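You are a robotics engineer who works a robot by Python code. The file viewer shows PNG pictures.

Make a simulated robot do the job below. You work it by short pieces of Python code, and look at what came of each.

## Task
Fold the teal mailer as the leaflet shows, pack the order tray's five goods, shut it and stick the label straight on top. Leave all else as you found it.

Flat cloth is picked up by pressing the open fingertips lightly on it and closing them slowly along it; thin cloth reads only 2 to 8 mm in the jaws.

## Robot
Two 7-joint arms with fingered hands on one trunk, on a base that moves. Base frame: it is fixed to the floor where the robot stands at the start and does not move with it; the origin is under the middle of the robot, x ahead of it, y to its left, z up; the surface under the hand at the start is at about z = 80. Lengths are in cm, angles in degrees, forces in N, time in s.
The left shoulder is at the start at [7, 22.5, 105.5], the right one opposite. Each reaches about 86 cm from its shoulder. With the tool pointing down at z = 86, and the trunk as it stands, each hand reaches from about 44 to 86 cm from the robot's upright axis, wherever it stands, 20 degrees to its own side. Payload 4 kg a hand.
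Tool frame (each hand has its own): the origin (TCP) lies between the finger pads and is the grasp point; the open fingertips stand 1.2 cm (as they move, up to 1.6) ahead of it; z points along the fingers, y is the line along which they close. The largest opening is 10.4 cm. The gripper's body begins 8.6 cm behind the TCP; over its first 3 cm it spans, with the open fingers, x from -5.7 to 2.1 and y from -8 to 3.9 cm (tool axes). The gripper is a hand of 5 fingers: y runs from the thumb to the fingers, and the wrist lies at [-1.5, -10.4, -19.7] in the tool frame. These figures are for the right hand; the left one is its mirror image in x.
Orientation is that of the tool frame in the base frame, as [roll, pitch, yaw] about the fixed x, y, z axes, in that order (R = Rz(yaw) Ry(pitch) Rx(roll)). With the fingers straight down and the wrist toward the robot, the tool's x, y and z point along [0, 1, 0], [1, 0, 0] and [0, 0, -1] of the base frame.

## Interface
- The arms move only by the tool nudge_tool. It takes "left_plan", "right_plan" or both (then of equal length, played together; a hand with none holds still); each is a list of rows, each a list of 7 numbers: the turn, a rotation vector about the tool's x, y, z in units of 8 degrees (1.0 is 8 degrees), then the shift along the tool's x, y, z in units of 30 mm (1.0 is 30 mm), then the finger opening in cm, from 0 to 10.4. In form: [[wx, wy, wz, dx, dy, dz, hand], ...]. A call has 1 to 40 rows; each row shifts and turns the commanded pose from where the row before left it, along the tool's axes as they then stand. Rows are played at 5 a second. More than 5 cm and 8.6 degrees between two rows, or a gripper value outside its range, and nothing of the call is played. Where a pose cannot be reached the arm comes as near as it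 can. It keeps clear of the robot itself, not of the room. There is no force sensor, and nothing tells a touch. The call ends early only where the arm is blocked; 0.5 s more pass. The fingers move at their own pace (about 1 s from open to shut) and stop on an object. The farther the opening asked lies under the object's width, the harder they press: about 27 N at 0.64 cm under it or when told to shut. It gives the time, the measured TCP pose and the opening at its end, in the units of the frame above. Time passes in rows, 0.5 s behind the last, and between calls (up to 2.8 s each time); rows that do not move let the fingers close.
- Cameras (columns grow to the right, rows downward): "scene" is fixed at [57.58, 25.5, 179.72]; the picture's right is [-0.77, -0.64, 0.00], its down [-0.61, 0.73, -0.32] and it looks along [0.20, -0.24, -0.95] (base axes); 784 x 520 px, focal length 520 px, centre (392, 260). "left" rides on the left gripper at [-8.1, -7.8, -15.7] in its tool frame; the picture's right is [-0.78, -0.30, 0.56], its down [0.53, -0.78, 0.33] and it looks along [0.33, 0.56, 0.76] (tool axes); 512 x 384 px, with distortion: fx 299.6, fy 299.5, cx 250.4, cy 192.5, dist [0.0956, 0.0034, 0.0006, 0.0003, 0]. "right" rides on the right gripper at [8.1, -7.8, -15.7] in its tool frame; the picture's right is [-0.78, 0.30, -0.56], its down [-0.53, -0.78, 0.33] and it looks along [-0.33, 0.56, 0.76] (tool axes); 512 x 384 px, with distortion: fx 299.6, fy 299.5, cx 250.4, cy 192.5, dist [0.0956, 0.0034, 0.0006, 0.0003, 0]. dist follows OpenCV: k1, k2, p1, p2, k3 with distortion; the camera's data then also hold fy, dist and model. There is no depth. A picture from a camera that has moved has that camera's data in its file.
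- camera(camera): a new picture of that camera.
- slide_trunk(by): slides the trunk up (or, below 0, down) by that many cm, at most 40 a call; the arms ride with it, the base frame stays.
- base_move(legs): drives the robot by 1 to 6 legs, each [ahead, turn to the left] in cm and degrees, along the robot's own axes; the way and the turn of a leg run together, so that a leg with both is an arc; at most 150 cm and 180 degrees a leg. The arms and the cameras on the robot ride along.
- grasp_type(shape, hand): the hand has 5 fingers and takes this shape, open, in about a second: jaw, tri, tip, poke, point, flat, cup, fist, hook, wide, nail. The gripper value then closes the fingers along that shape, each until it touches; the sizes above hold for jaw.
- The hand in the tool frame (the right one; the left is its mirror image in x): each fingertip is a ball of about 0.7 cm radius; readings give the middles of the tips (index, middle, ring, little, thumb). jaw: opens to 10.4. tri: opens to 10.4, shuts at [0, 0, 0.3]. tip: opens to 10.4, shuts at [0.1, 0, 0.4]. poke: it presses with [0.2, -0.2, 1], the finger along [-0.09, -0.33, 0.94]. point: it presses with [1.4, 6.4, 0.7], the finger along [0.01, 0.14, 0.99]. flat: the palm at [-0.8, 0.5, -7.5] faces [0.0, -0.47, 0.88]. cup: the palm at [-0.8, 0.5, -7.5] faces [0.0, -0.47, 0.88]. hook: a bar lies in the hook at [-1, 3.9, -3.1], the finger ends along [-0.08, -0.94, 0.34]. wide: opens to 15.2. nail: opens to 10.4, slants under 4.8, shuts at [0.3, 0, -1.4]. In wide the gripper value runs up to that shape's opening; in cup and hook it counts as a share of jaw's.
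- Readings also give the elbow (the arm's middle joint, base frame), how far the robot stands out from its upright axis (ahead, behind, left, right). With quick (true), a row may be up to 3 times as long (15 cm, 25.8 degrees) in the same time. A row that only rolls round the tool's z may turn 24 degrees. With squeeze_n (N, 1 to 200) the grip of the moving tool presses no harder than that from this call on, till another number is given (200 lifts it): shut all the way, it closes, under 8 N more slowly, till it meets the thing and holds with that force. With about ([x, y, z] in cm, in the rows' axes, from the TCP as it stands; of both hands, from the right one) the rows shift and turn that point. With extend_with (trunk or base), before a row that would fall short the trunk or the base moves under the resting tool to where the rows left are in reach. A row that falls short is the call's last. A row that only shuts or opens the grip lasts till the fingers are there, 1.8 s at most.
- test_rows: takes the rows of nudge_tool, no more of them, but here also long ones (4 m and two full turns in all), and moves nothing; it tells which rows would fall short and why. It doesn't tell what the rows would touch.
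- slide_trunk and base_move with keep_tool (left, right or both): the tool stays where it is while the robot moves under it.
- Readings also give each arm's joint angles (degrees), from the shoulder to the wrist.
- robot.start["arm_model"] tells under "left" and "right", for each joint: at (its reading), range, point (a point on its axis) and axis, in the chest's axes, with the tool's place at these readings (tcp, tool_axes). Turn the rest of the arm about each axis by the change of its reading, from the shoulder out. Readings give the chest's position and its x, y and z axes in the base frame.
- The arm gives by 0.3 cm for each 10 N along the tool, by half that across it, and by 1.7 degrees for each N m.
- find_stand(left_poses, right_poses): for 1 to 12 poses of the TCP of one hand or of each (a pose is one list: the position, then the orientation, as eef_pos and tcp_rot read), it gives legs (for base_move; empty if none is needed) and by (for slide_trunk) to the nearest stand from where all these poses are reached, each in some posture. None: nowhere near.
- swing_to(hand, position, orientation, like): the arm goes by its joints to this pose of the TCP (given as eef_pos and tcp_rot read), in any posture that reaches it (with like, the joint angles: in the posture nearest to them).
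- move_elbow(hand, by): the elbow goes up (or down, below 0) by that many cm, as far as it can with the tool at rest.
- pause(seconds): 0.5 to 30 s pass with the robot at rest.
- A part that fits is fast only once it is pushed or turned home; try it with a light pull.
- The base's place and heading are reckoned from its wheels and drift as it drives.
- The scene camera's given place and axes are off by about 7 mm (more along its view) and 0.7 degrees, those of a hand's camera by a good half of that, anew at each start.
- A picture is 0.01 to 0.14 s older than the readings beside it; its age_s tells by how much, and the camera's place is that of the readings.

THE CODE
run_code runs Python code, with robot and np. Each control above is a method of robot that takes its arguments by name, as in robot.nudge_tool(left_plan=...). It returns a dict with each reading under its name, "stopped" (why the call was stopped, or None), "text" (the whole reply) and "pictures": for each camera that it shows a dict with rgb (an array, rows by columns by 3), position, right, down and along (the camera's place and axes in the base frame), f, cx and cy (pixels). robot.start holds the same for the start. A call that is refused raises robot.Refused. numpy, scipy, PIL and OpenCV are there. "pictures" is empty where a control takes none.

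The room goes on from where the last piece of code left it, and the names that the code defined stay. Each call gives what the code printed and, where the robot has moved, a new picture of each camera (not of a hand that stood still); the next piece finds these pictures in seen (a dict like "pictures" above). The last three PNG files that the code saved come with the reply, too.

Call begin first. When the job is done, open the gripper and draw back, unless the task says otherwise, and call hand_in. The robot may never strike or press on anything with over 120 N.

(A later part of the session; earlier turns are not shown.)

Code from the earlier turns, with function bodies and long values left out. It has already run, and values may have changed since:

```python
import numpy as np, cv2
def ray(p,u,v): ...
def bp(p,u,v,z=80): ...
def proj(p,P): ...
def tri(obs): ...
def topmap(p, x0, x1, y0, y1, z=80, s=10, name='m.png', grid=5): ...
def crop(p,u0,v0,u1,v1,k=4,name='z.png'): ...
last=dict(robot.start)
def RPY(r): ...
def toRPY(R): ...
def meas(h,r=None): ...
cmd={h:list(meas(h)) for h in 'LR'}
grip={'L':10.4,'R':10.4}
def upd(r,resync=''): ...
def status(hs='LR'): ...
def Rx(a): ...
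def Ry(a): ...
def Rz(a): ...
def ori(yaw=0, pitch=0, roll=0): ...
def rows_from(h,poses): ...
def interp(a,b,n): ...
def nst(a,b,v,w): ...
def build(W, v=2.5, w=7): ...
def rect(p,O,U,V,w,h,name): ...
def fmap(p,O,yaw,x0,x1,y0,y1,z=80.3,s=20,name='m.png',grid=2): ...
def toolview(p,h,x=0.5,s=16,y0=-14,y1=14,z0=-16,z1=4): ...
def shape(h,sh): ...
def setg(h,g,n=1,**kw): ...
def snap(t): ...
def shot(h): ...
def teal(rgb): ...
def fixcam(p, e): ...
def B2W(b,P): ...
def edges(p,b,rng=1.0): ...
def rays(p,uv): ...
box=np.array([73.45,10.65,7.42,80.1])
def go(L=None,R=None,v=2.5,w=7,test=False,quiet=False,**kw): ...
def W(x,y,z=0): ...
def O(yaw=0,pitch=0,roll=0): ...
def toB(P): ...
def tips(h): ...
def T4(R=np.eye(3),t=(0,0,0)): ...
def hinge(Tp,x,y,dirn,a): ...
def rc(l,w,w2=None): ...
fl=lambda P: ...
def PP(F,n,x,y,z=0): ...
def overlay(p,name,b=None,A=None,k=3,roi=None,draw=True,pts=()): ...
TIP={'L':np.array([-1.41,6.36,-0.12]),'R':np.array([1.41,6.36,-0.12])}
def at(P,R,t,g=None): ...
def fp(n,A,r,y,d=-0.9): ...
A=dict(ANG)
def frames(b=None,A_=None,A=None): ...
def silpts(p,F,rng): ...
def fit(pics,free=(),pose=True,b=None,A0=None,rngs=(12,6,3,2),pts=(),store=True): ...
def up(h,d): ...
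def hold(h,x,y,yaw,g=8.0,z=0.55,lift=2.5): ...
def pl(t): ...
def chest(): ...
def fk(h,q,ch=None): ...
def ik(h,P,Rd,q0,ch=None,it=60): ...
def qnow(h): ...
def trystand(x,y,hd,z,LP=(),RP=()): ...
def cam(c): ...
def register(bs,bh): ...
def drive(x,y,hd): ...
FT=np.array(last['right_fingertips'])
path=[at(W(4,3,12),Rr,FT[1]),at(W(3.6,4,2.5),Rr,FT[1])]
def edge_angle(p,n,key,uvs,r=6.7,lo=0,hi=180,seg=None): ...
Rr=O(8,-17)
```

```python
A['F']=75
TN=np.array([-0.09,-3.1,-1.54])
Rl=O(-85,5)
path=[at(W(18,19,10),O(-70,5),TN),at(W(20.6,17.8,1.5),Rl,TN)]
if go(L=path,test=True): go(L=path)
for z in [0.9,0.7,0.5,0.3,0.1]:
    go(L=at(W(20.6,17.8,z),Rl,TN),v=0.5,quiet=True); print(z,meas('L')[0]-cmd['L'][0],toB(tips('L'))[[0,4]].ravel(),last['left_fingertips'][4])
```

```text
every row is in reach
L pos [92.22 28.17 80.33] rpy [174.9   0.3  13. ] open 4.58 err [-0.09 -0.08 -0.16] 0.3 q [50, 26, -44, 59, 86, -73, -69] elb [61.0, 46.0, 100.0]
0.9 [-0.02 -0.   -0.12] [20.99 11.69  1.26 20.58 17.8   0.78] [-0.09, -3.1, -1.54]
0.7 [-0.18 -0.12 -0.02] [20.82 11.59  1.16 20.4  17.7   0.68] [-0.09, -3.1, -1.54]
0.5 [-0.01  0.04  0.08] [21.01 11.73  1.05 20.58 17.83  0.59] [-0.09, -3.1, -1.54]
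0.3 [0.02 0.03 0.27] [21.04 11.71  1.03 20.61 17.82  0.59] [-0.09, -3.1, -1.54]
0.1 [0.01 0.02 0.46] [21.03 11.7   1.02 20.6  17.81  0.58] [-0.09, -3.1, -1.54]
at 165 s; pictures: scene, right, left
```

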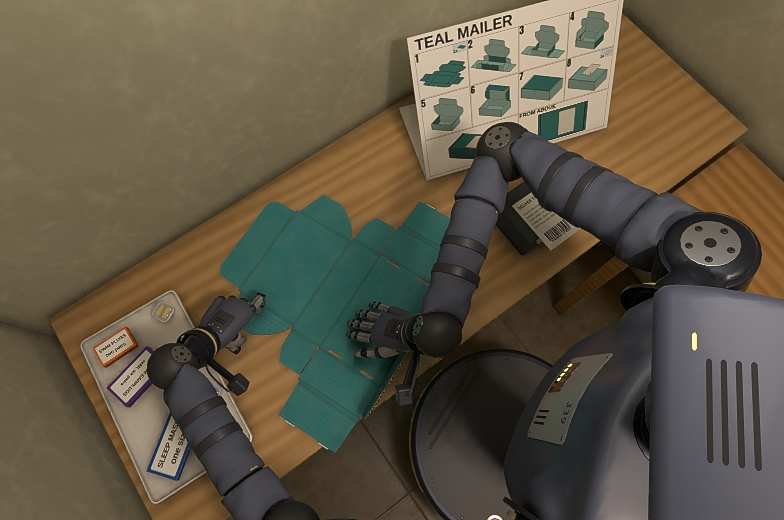

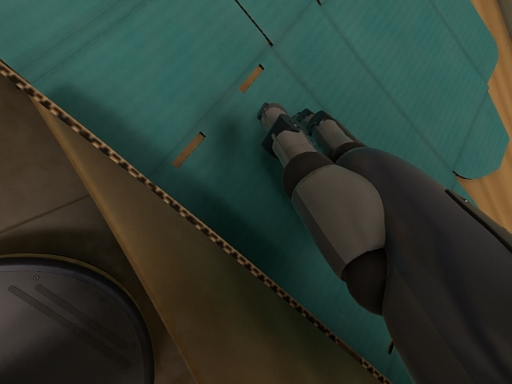

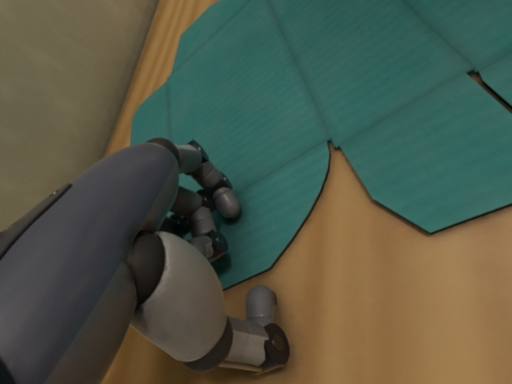

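```python
go(L=[at(W(20.6,17.8,0.38),Rl,TN),at(W(20.8,15.2,0.38),Rl,TN)],v=0.35)
print(toB(tips('L'))[[0,4]],last['left_fingertips'])
fit([cam('scene')],['wL'],rngs=(5,3,2))
crop(cam('left'),120,100,420,384,3)
```

```text
L pos [92.89 25.89 79.67] rpy [175.3  -0.1  13.1] open 4.6 err [0.02 0.18 0.3 ] 0.3 q [51, 23, -45, 56, 84, -71, -69] elb [61.0, 45.0, 100.0]
[[21.27  9.26  1.14]
 [20.89 15.41  0.64]] [[-0.21, 3.04, -1.48], [0.92, -0.4, -4.69], [2.43, -0.69, -5.46], [3.54, -0.84, -6.21], [-0.03, -3.14, -1.48]]
box [73.14 10.89  4.53 80.25] {'wL': np.float64(1.5)} rms 0.25 {'tuck': 19, 'eBL': 8, 'eBR': 8, 'wL': 7, 'wR': 16, 'iL': 14, 'iR': 6}
at 168 s; pictures: scene, left, z.png
```

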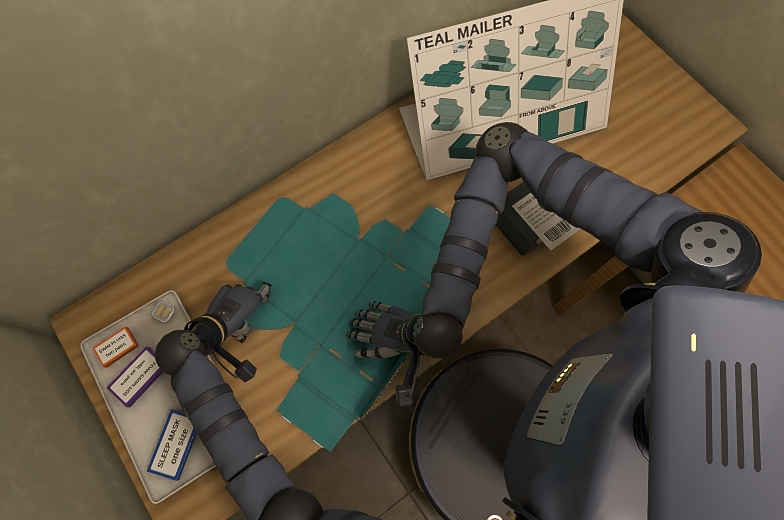

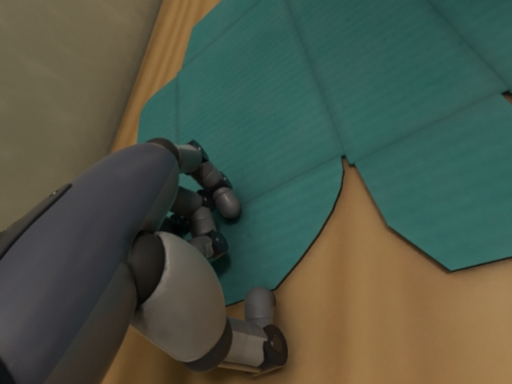

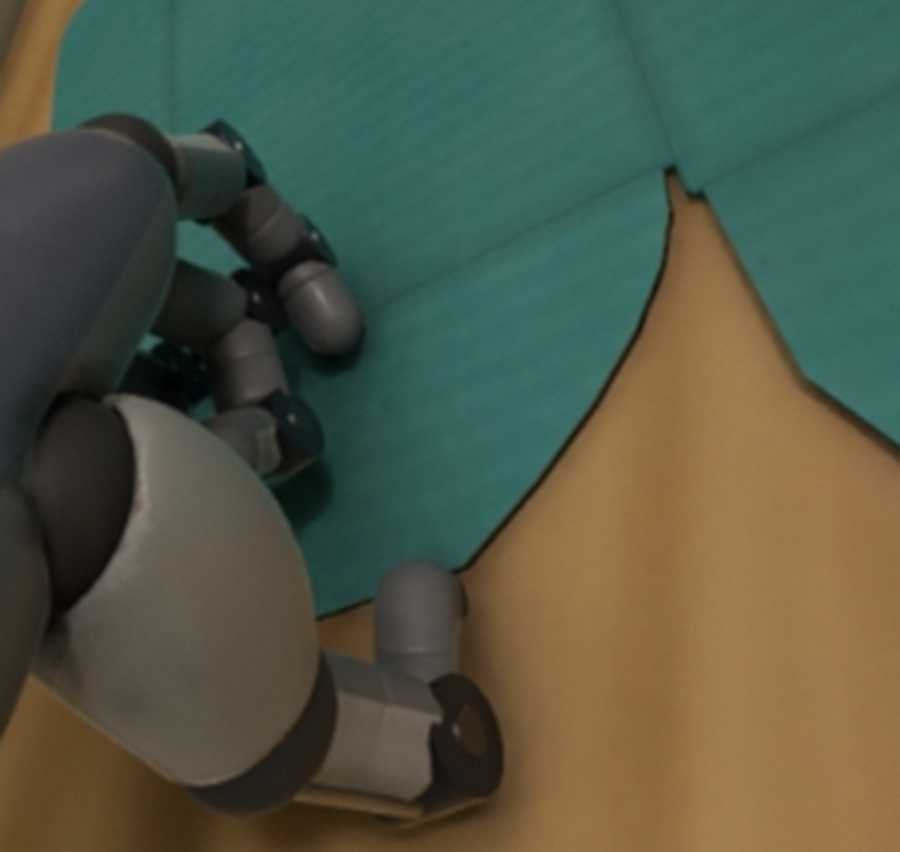

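```python
A['wL']=0
go(L=[(cmd['L'][0]+[-0.3,1.5,1.0],),(cmd['L'][0]+[-4,4,9],)],v=1.5)
go(R=[up('R',2),up('R',9)],v=1.5)
shape('L','point'); shape('R','jaw'); setg('R',5)
def sup(a,tau=0,psi=0,s=1):
    # hand from the side s (+1 left), tool y along the back wall's outer normal at angle a
    n=np.array([np.sin(np.radians(a)),0,-np.cos(np.radians(a))]); z=np.array([0,-s,0.]); M=np.stack([np.cross(n,z),n,z],1)
    return Rz(box[2])@M@Ry(psi)@Rx(-tau)
def Aback(a,r=13,lv=3.5):
    u=min(a,20+0.22*(a-20)); return {**A,'B':a,'lid':u*(r-6.7)/r*1.08,'wL':u*lv/r*1.79}
LP=[at(W(18,20,8),sup(30,10),TIP['L']),at(W(20,14,1),sup(10,10),TIP['L'])]+[at(fp('wL',Aback(a),3.5,-6.3),sup(min(a*1.1,85),-5),TIP['L']) for a in (20,40,60,80,100)]
for t in LP: print(toB(t[0]))
q=qnow('L'); q[6]+=170
for t in LP:
    q,e,pts=ik('L',t[0],t[1],q); print('err %.1f'%e,np.round(q).astype(int),'elb',np.round(pts[3]),'wr',np.round(pts[5]))
go(L=[(cmd['L'][0]+[-3,0,4],sup(70,35)),LP[0]],test=True)
go(R=[(W(-7.5,3,12),O(0,0)),(W(-7.5,3,3),O(0,5)),(W(-7.5,3,13),O(0,10))],test=True)
```

```text
L pos [89.05 29.86 88.29] rpy [174.9   0.   13. ] open 4.6 err [ 0.18  0.15 -0.08] 0.1 q [50, 35, -42, 76, 89, -78, -58] elb [58.0, 51.0, 102.0]
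R pos [66.19 13.58 89.75] rpy [-163.1    0.   106. ] open 9.59 err [ 0.    0.08 -0.24] 0.1 q [76, 16, -93, 124, 55, -95, 96] elb [73.0, -18.0, 111.0]
[13.73 18.86 12.69]
[17.59 12.86  6.87]
[15.12 14.3  10.54]
[10.59 14.31 12.8 ]
[ 5.57 14.31 13.2 ]
[ 0.73 14.31 12.04]
[-4.01 14.31 11.16]
err 0.0 [ 28  53 -32 100  91 -56  97] elb [ 47.  58. 101.] wr [ 76.  48. 104.]
err 0.0 [ 41  38 -42  80  89 -70 105] elb [55. 52. 99.] wr [ 84.  42. 100.]
err 0.0 [ 31  41 -32  84 103 -64  85] elb [50. 53. 98.] wr [81. 46. 98.]
err 0.0 [ 17  46 -24 100 103 -50  70] elb [44. 55. 97.] wr [74. 46. 98.]
err 0.0 [  0  44 -14 109 108 -40  42] elb [38. 54. 95.] wr [67. 45. 96.]
err 0.0 [-14  35  -4 112 117 -43  10] elb [32. 50. 92.] wr [62. 45. 92.]
err 0.0 [-24  34   0 117 119 -43   5] elb [27. 49. 93.] wr [58. 45. 91.]
every row is in reach
every row is in reach
at 177 s; pictures: scene, right, left
```

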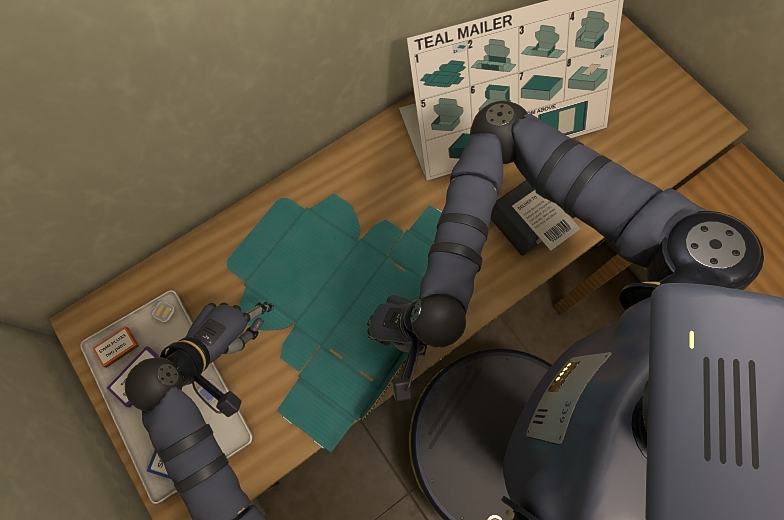

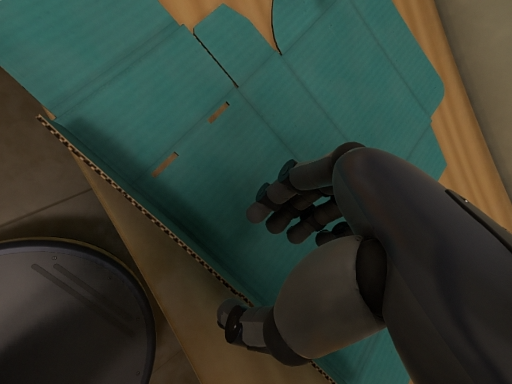

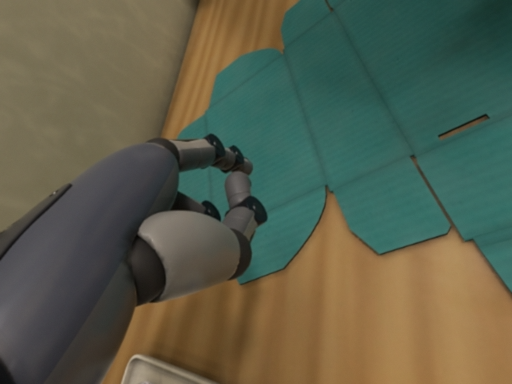

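```python
fit([cam('scene'),cam('left'),cam('right')],[],rngs=(5,3,2))
go(L=[(cmd['L'][0]+[-3,0,5],sup(100,45)),(W(15,19,14),sup(60,25)),at(W(20.5,19.5,4),sup(10,8),TIP['L'])],w=8)
go(R=[(W(-8,3,10),O(0,3),5),(W(-7.7,3,3.0),O(0,5),5)],v=1.2)
print(toB(tips('L'))[0],toB(tips('R')))
```

```text
box [73.04 10.94  4.54 80.25] {} rms 0.59 {'tuck': 36, 'eBL': 22, 'eBR': 14, 'wL': 25, 'wR': 35, 'iL': 17, 'iR': 5, 'F': 7, 'eFL': 1}
L pos [89.69 30.94 89.95] rpy [ -98.1    9.8 -175.6] open 9.6 err [ 0.09  0.05 -0.2 ] 0.3 q [94, 47, -129, 77, 162, -44, 71] elb [59.0, 56.0, 120.0]
R pos [65.07 13.37 83.19] rpy [174.9   0.1  94.5] open 5.02 err [-0.06  0.04 -0.06] 0.1 q [73, 5, -115, 127, 26, -107, 126] elb [73.0, -12.0, 108.0]
[20.5  19.55  3.77] [[ -4.5    3.59   2.78]
 [ -4.34   1.96   2.86]
 [ -4.52   0.37   3.21]
 [ -4.35  -1.15   4.49]
 [-11.02   3.04   2.38]]
at 187 s; pictures: scene, right, left
```

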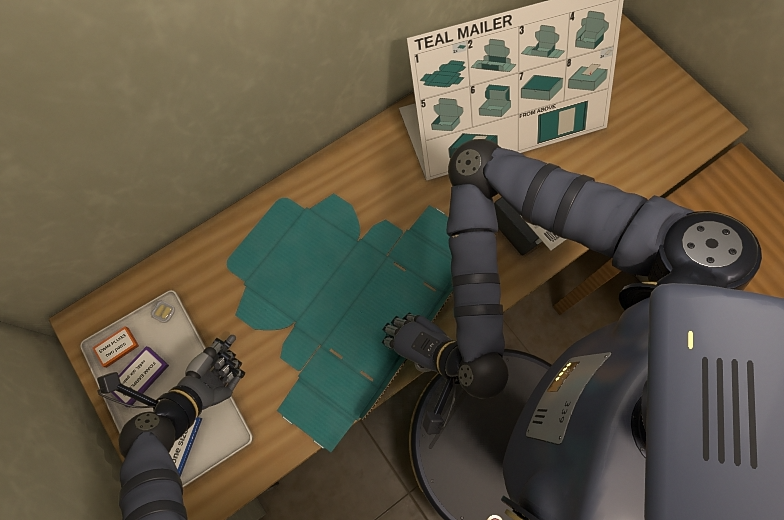

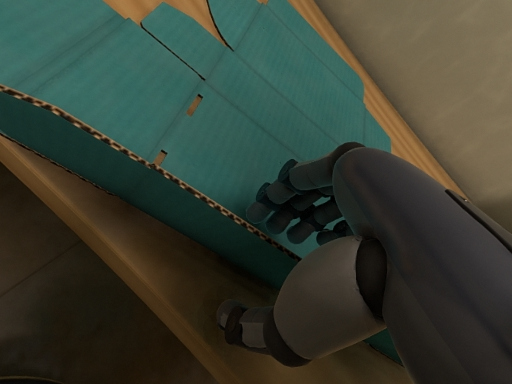

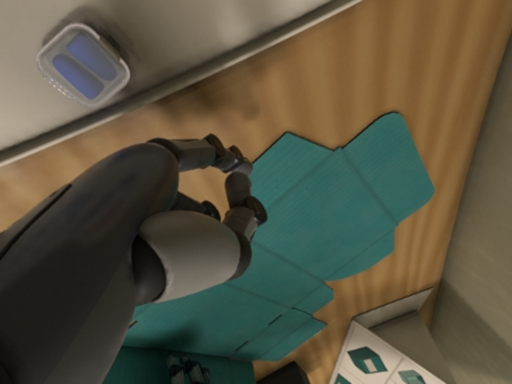

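```python
upd(robot.move_elbow(hand='left',by=-15)); status('L')
go(R=(W(-7.5,3,3.0),None,2),quiet=True); setg('R',0,squeeze_n=20); print(last['right_opening'],last['right_fingertips'])
go(R=[(W(-7.5,3,6),O(0,7)),(W(-7.3,3,10),O(0,10))],v=1)
pS,pL,pR=cam('scene'),cam('left'),cam('right')
b1,A1_=fit([pS,pL],['pitch','dz','B','roll'],A0={'pitch':10,'dz':5.7,'F':85},store=False)
overlay(pL,'a.png',b1,A1_,k=2)
print(toB(PP(frames(b1,A1_),'wL',5.85,-6.5)))
```

```text
L pos [89.7  30.96 89.99] rpy [ -98.2    9.7 -175.5] open 9.6 err [ 0.1   0.07 -0.16] 0.4 q [49, 47, -52, 77, 104, -68, 98] elb [54.0, 56.0, 104.0]
0.02 [[0.82, 0.38, 0.37], [-0.96, 0.44, 0.26], [-2.81, 0.22, 0.14], [-4.15, 0.08, -1.25], [0.09, -0.82, 0.18]]
R pos [65.49 13.41 90.16] rpy [170.2   0.   94.3] open 0.02 err [-0.04  0.05 -0.09] 0.3 q [78, 4, -108, 133, 32, -115, 125] elb [73.0, -11.0, 111.0]
box [71.84  9.31 -3.25 80.25] {'pitch': np.float64(12.2), 'dz': np.float64(9.0), 'B': np.float64(-1.1), 'roll': np.float64(6.2)} rms 0.24 {'floor': 2, 'F': 2, 'tuck': 22, 'eBL': 1, 'iL': 2, 'wR': 7}
a.png roi (0, 0, 512, 384) k 2
[20.57 11.6   6.19]
at 193 s; pictures: scene, right, a.png
```

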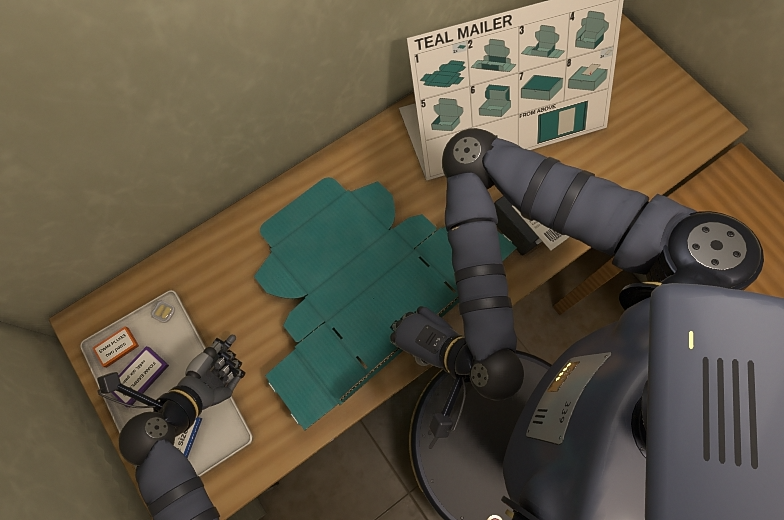

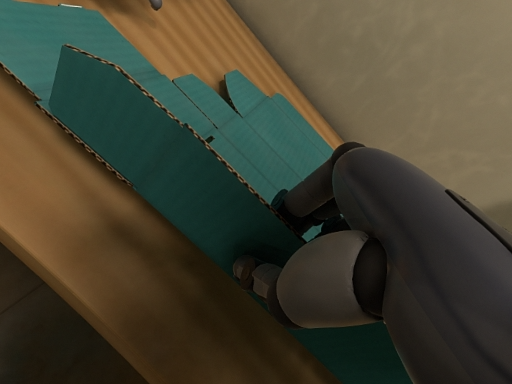

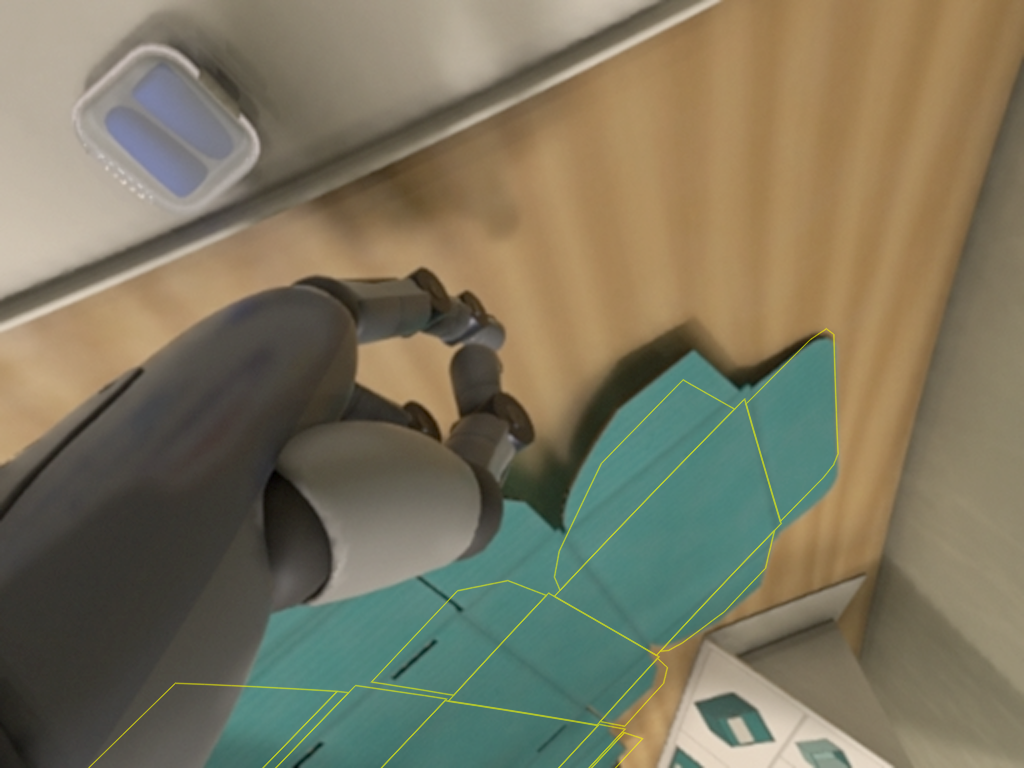

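```python
b1,A1_=fit([pS],['pitch','dz'],b=[72,10,-12,80.25],A0={'pitch':10,'dz':5.7,'F':85},store=False)
b1,A1_=fit([pS,pL],['pitch','dz','B','roll'],b=b1,A0=A1_,store=False,rngs=(6,3,2))
print(toB(PP(frames(b1,A1_),'wL',5.85,-6.5)))
dy=6-b1[2]
go(R=(cmd['R'][0]+[0,0,1.5],Rz(dy)@cmd['R'][1]),w=2)
pS,pL,pR=cam('scene'),cam('left'),cam('right')
b1,A1_=fit([pS],['pitch','dz'],b=[73,11,5,80.25],A0=A1_,store=False)
b1,A1_=fit([pS,pL],['pitch','dz','B','roll'],b=b1,A0=A1_,store=False,rngs=(6,3,2))
overlay(pL,'a.png',b1,A1_,k=2);overlay(pS,'b.png',b1,A1_)
print(toB(PP(frames(b1,A1_),'wL',5.85,-6.5)))
```

```text
box [ 71.81   9.26 -10.    80.25] {'pitch': np.float64(10.1), 'dz': np.float64(5.9)} rms 0.35 {'floor': 8, 'F': 7, 'tuck': 19, 'eBL': 7, 'eBR': 8, 'wL': 14, 'wR': 16, 'oL': 4, 'iL': 19, 'iR': 3}
box [71.8   9.24 -9.87 80.25] {'pitch': np.float64(13.3), 'dz': np.float64(6.2), 'B': np.float64(4.0), 'roll': np.float64(0.1)} rms 0.46 {'tuck': 37, 'eBL': 7, 'eBR': 15, 'wL': 16, 'wR': 32, 'iL': 20, 'iR': 8}
[21.7   9.04  2.52]
R pos [65.64 13.37 91.62] rpy [170.2   0.1 110.4] open 0.02 err [ 0.11  0.01 -0.13] 0.2 q [85, 10, -110, 139, 28, -101, 115] elb [74.0, -15.0, 115.0]
box [72.72 11.46  8.32 80.25] {'pitch': np.float64(15.7), 'dz': np.float64(7.3)} rms 0.27 {'tuck': 19, 'eBL': 7, 'eBR': 8, 'wL': 15, 'wR': 16, 'iL': 14, 'iR': 12}
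box [72.68 11.45  8.3  80.25] {'pitch': np.float64(14.1), 'dz': np.float64(7.1), 'B': np.float64(2.5), 'roll': np.float64(-0.0)} rms 0.43 {'tuck': 30, 'eBL': 7, 'eBR': 15, 'wL': 18, 'wR': 32, 'oL': 1, 'iL': 15, 'iR': 15}
a.png roi (0, 0, 512, 384) k 2
b.png roi (187, 159, 513, 495) k 3
[18.16 17.83  2.8 ]
at 195 s; pictures: scene, right, a.png, b.png
```

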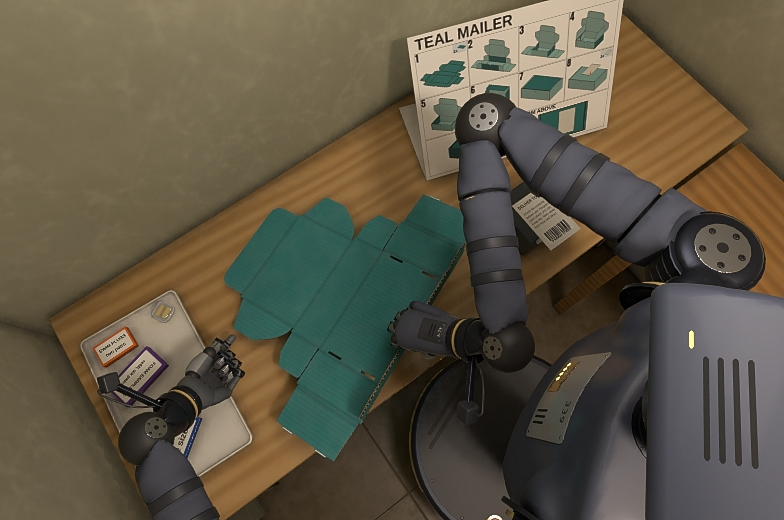

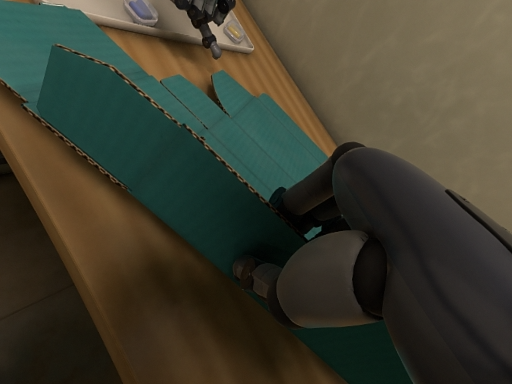

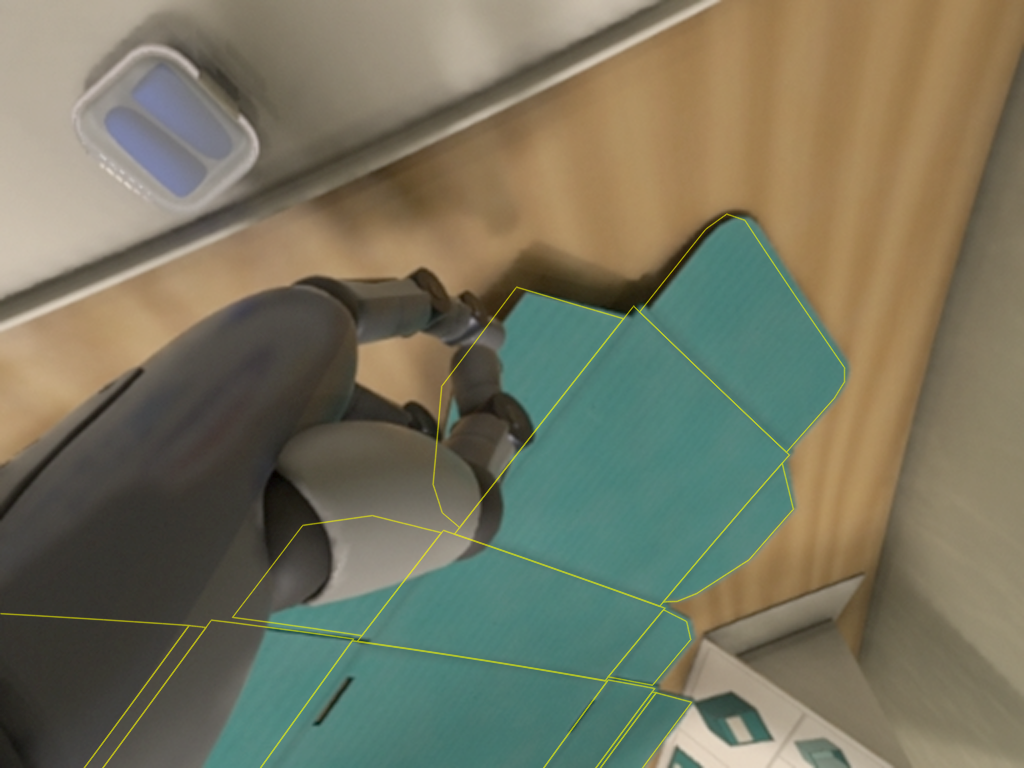

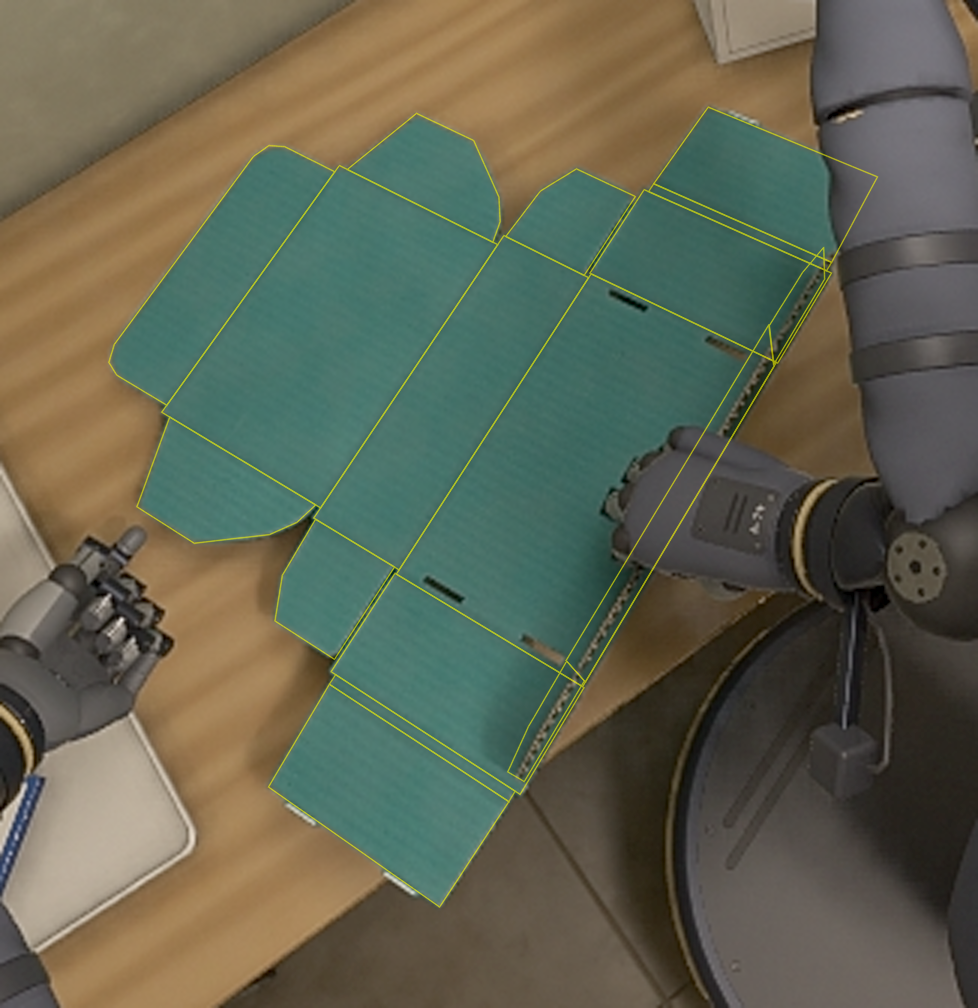

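```python
box[:]=b1
Rl=sup(10,6)
go(L=[at(W(19.6,19,1.1),Rl,TIP['L']),at(W(19.6,13.4,1.1),Rl,TIP['L'])],v=1)
print(toB(tips('L'))[[0,4]])
c0,R0_=cmd['R']
go(R=[(np.array([c0[0]-0.5,c0[1],87]),None),(np.array([c0[0]-0.3,c0[1],83.4]),None)],L=[at(W(19.8,13.4,1.4),Rl,TIP['L']),at(W(20,13.4,1.6),Rl,TIP['L'])],v=1)
pS,pL,pR=cam('scene'),cam('left'),cam('right')
b1,A1_=fit([pS,pL],['pitch','dz','B','lid','roll'],A0={'pitch':-3,'dz':.4,'B':3,'F':85},store=False)
overlay(pL,'a.png',b1,A1_,k=2);overlay(pS,'b.png',b1,A1_)
```

```text
L pos [87.92 26.49 87.13] rpy [ -96.1   10.1 -171.8] open 9.6 err [ 0.07 -0.   -0.15] 0.2 q [43, 47, -53, 85, 100, -58, 105] elb [53.0, 55.0, 102.0]
[[19.58 13.4   1.09]
 [19.38 15.69  4.39]]
L pos [88.38 26.68 87.51] rpy [ -96.    10.  -171.7] open 9.6 err [ 0.13  0.13 -0.27] 0.0 q [43, 46, -52, 84, 101, -59, 104] elb [53.0, 55.0, 102.0]
R pos [65.2  13.46 83.16] rpy [170.1   0.2 110.3] open 0.02 err [-0.03  0.1  -0.24] 0.2 q [74, 10, -121, 131, 13, -98, 116] elb [72.0, -16.0, 109.0]
box [72.74 11.39  9.22 80.25] {'pitch': np.float64(-0.7), 'dz': np.float64(1.7), 'B': np.float64(4.2), 'lid': np.float64(2.9), 'roll': np.float64(1.6)} rms 0.36 {'F': 10, 'tuck': 31, 'eFL': 6, 'eFR': 4, 'eBL': 8, 'eBR': 15, 'wL': 15, 'wR': 32, 'iL': 15, 'iR': 27}
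a.png roi (0, 0, 512, 384) k 2
b.png roi (176, 157, 507, 494) k 3
at 200 s; pictures: scene, right, left, a.png, b.png
```

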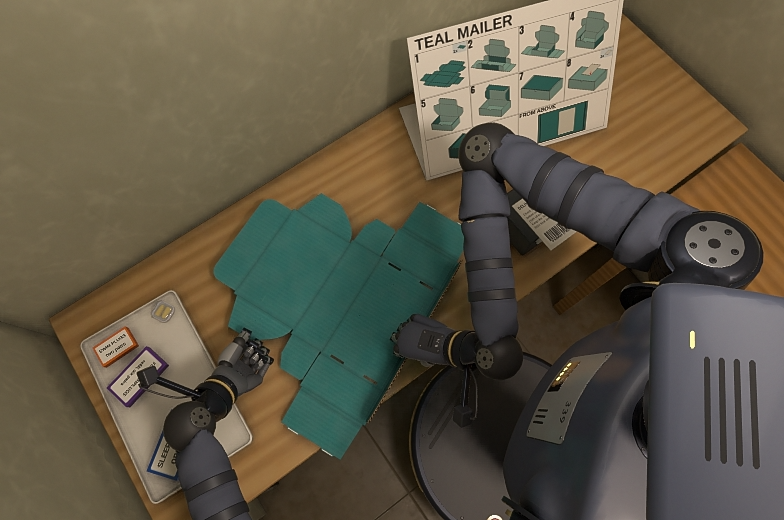

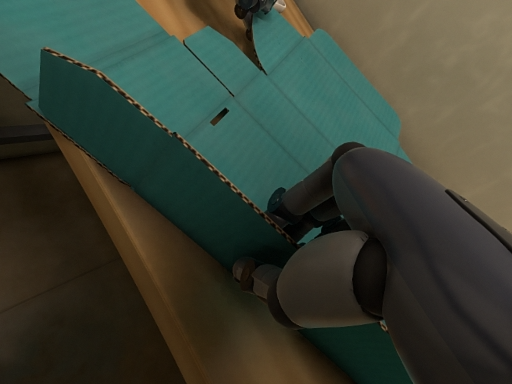

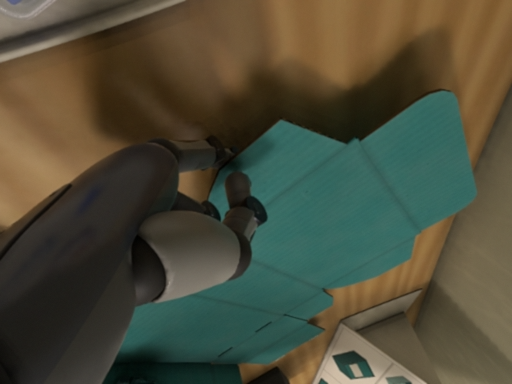

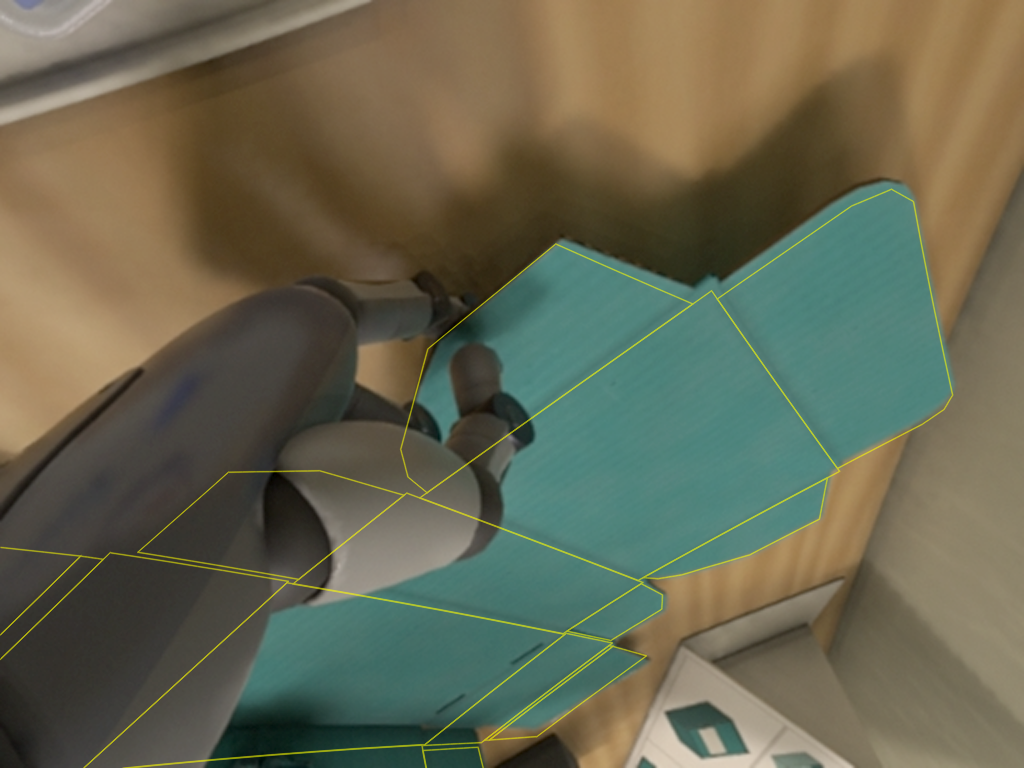

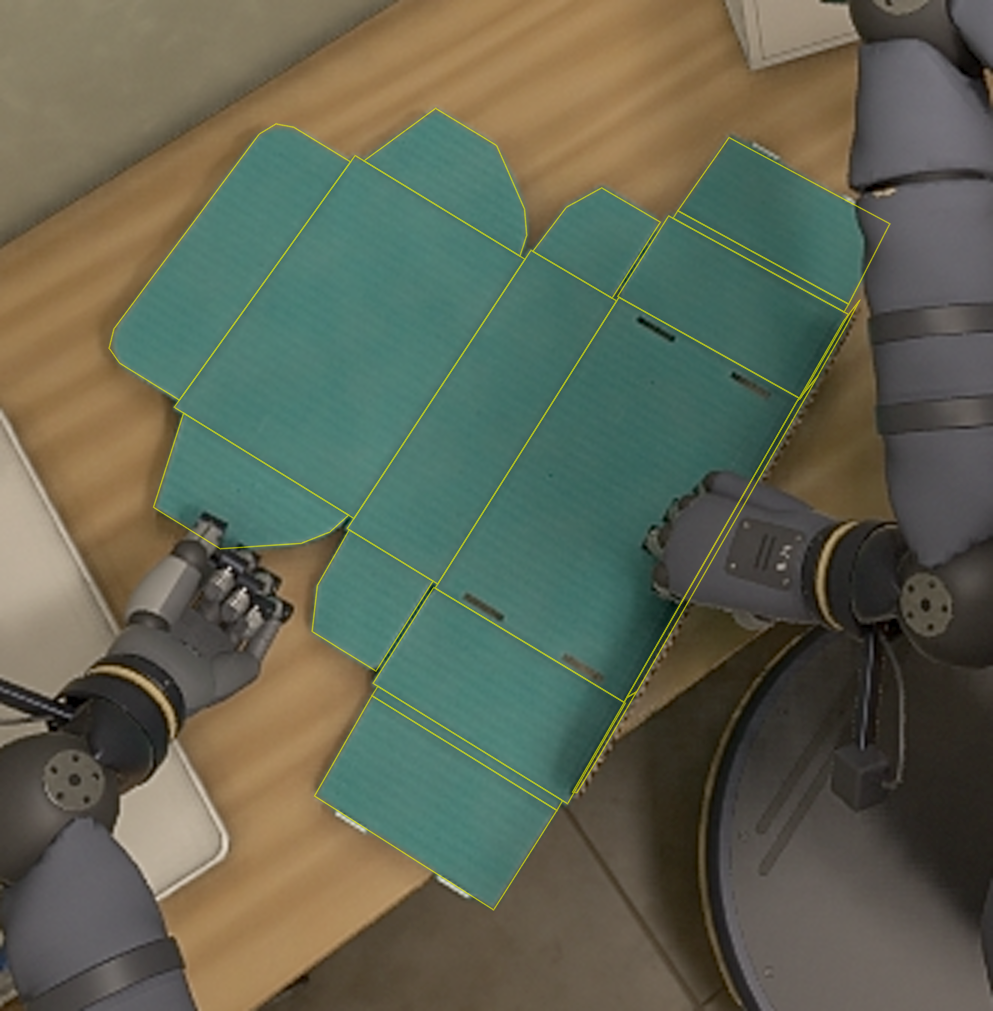

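```python
go(R=up('R',-0.9),v=0.5)
setg('R',5,squeeze_n=200)
go(R=[up('R',4),(W(-5,3,13),O(8,-10))],v=1.5)
shape('R','flat')
pS,pL,pR=cam('scene'),cam('left'),cam('right')
b1,A1_=fit([pS,pL,pR],['pitch','dz','B','lid','roll'],b=b1,A0={'pitch':-3,'dz':.6,'B':3,'F':85},store=False)
overlay(pS,'b.png',b1,A1_)
```

```text
R pos [65.28 13.34 82.86] rpy [169.7   0.  110.2] open 0.02 err [ 0.05 -0.02  0.36] 0.4 q [71, 12, -119, 131, 10, -98, 113] elb [72.0, -16.0, 107.0]
R pos [67.54 13.82 93.09] rpy [-170.1    0.1  106.4] open 5.0 err [ 0.24  0.12 -0.16] 0.2 q [82, 16, -92, 128, 54, -96, 99] elb [73.0, -18.0, 114.0]
box [72.73 11.12  8.45 80.25] {'pitch': np.float64(-3.6), 'dz': np.float64(0.8), 'B': np.float64(-2.4), 'lid': np.float64(3.0), 'roll': np.float64(1.9)} rms 0.48 {'F': 27, 'tuck': 37, 'eFL': 11, 'eBL': 15, 'eBR': 15, 'wL': 26, 'wR': 31, 'iL': 17, 'iR': 25, 'eFR': 1, 'oL': 5, 'oR': 2}
b.png roi (181, 159, 507, 492) k 3
at 206 s; pictures: scene, right, b.png
```

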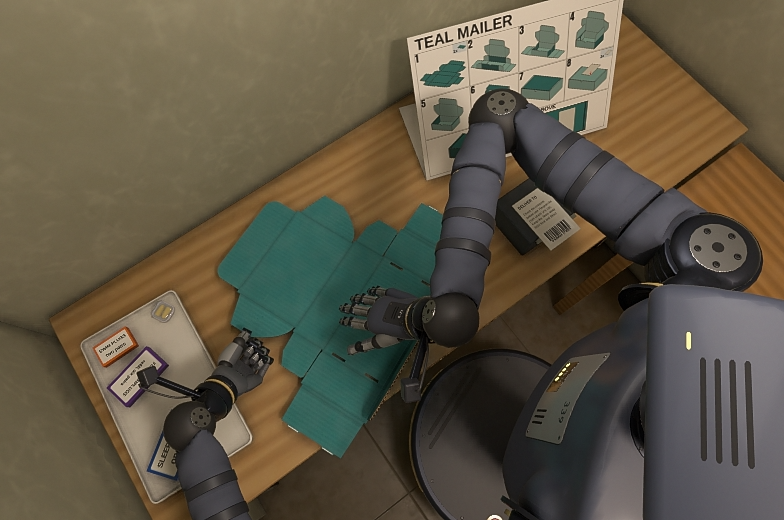

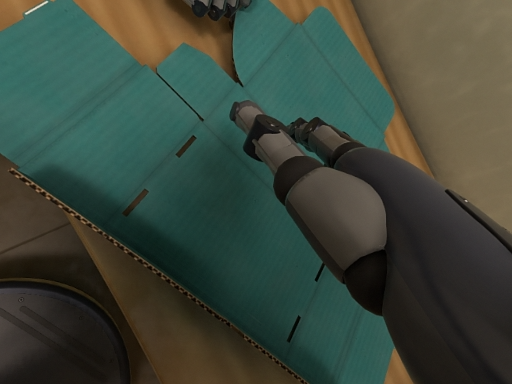

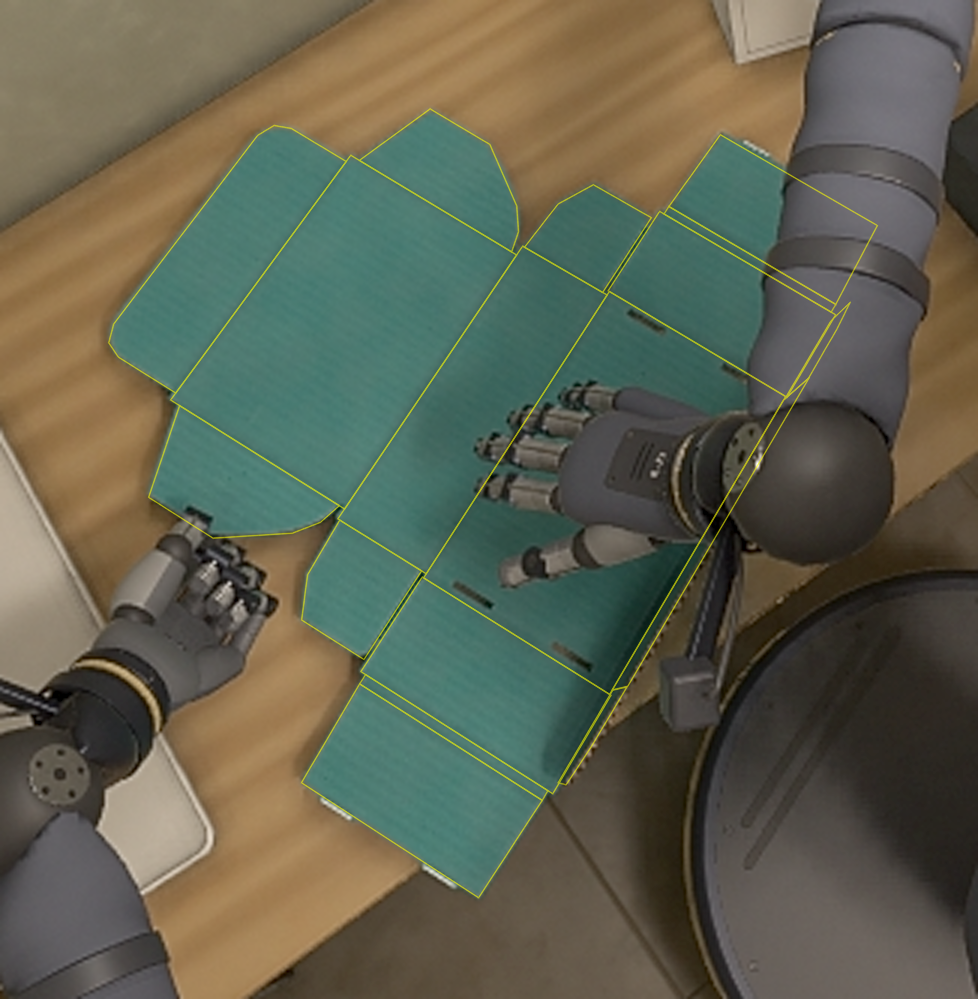

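```python
box[:]=b1; A['F']=78
Rr=O(4,-17)
go(R=[at(W(3.6,5.5,3),Rr,FT[1])],v=1.5,quiet=True)
go(R=[at(W(3.6,5.5,-0.8),Rr,FT[1])],v=0.6)
fit([cam('scene'),cam('right')],['B','lid','wL'],A0={'B':7,'lid':3,'wL':3},rngs=(5,3,2))
print(toB(tips('L'))[0])
path=[at(fp('wL',Aback(a),3.1,-6.3),sup(a*1.15+2,6-a/4),TIP['L']) for a in (10,15,20,27,35,43,50)]
if go(L=path,test=True): go(L=path,v=0.9)
pS,pL,pR=cam('scene'),cam('left'),cam('right')
fit([pS,pL,pR],['B','lid','wL'],A0=Aback(50))
overlay(pS,'b.png',A=A);overlay(pL,'a.png',A=A,k=2)
```

```text
R pos [64.81 16.07 81.13] rpy [-165.3    0.   102.3] open 0.0 err [0.01 0.22 0.34] 2.3 q [69, 10, -104, 117, 42, -90, 104] elb [72.0, -15.0, 107.0]
box [72.86 10.99  8.23 80.25] {'B': np.float64(5.7), 'lid': np.float64(6.1), 'wL': np.float64(14.4)} rms 0.42 {'tuck': 19, 'eBL': 8, 'eBR': 11, 'wL': 14, 'wR': 18, 'iL': 18, 'iR': 5, 'floor': 10, 'F': 11, 'eFL': 1, 'oL': 5}
[19.87 13.84  1.3 ]
every row is in reach
L pos [78.9  26.1  93.05] rpy [ -83.1   59.4 -171.5] open 9.59 err [0.13 0.02 0.08] 0.2 q [7, 53, -26, 108, 116, -32, 46] elb [40.0, 57.0, 99.0]
box [72.63 10.93  8.13 80.25] {'B': np.float64(48.9), 'lid': np.float64(10.2), 'wL': np.float64(24.4)} rms 0.42 {'tuck': 18, 'eBL': 5, 'eBR': 13, 'wL': 12, 'wR': 18, 'iL': 8, 'eFR': 2, 'iR': 14, 'floor': 7, 'F': 11, 'eFL': 4, 'oL': 5}
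b.png roi (204, 148, 510, 491) k 3
a.png roi (0, 0, 512, 384) k 2
at 213 s; pictures: scene, right, left, b.png, a.png
```

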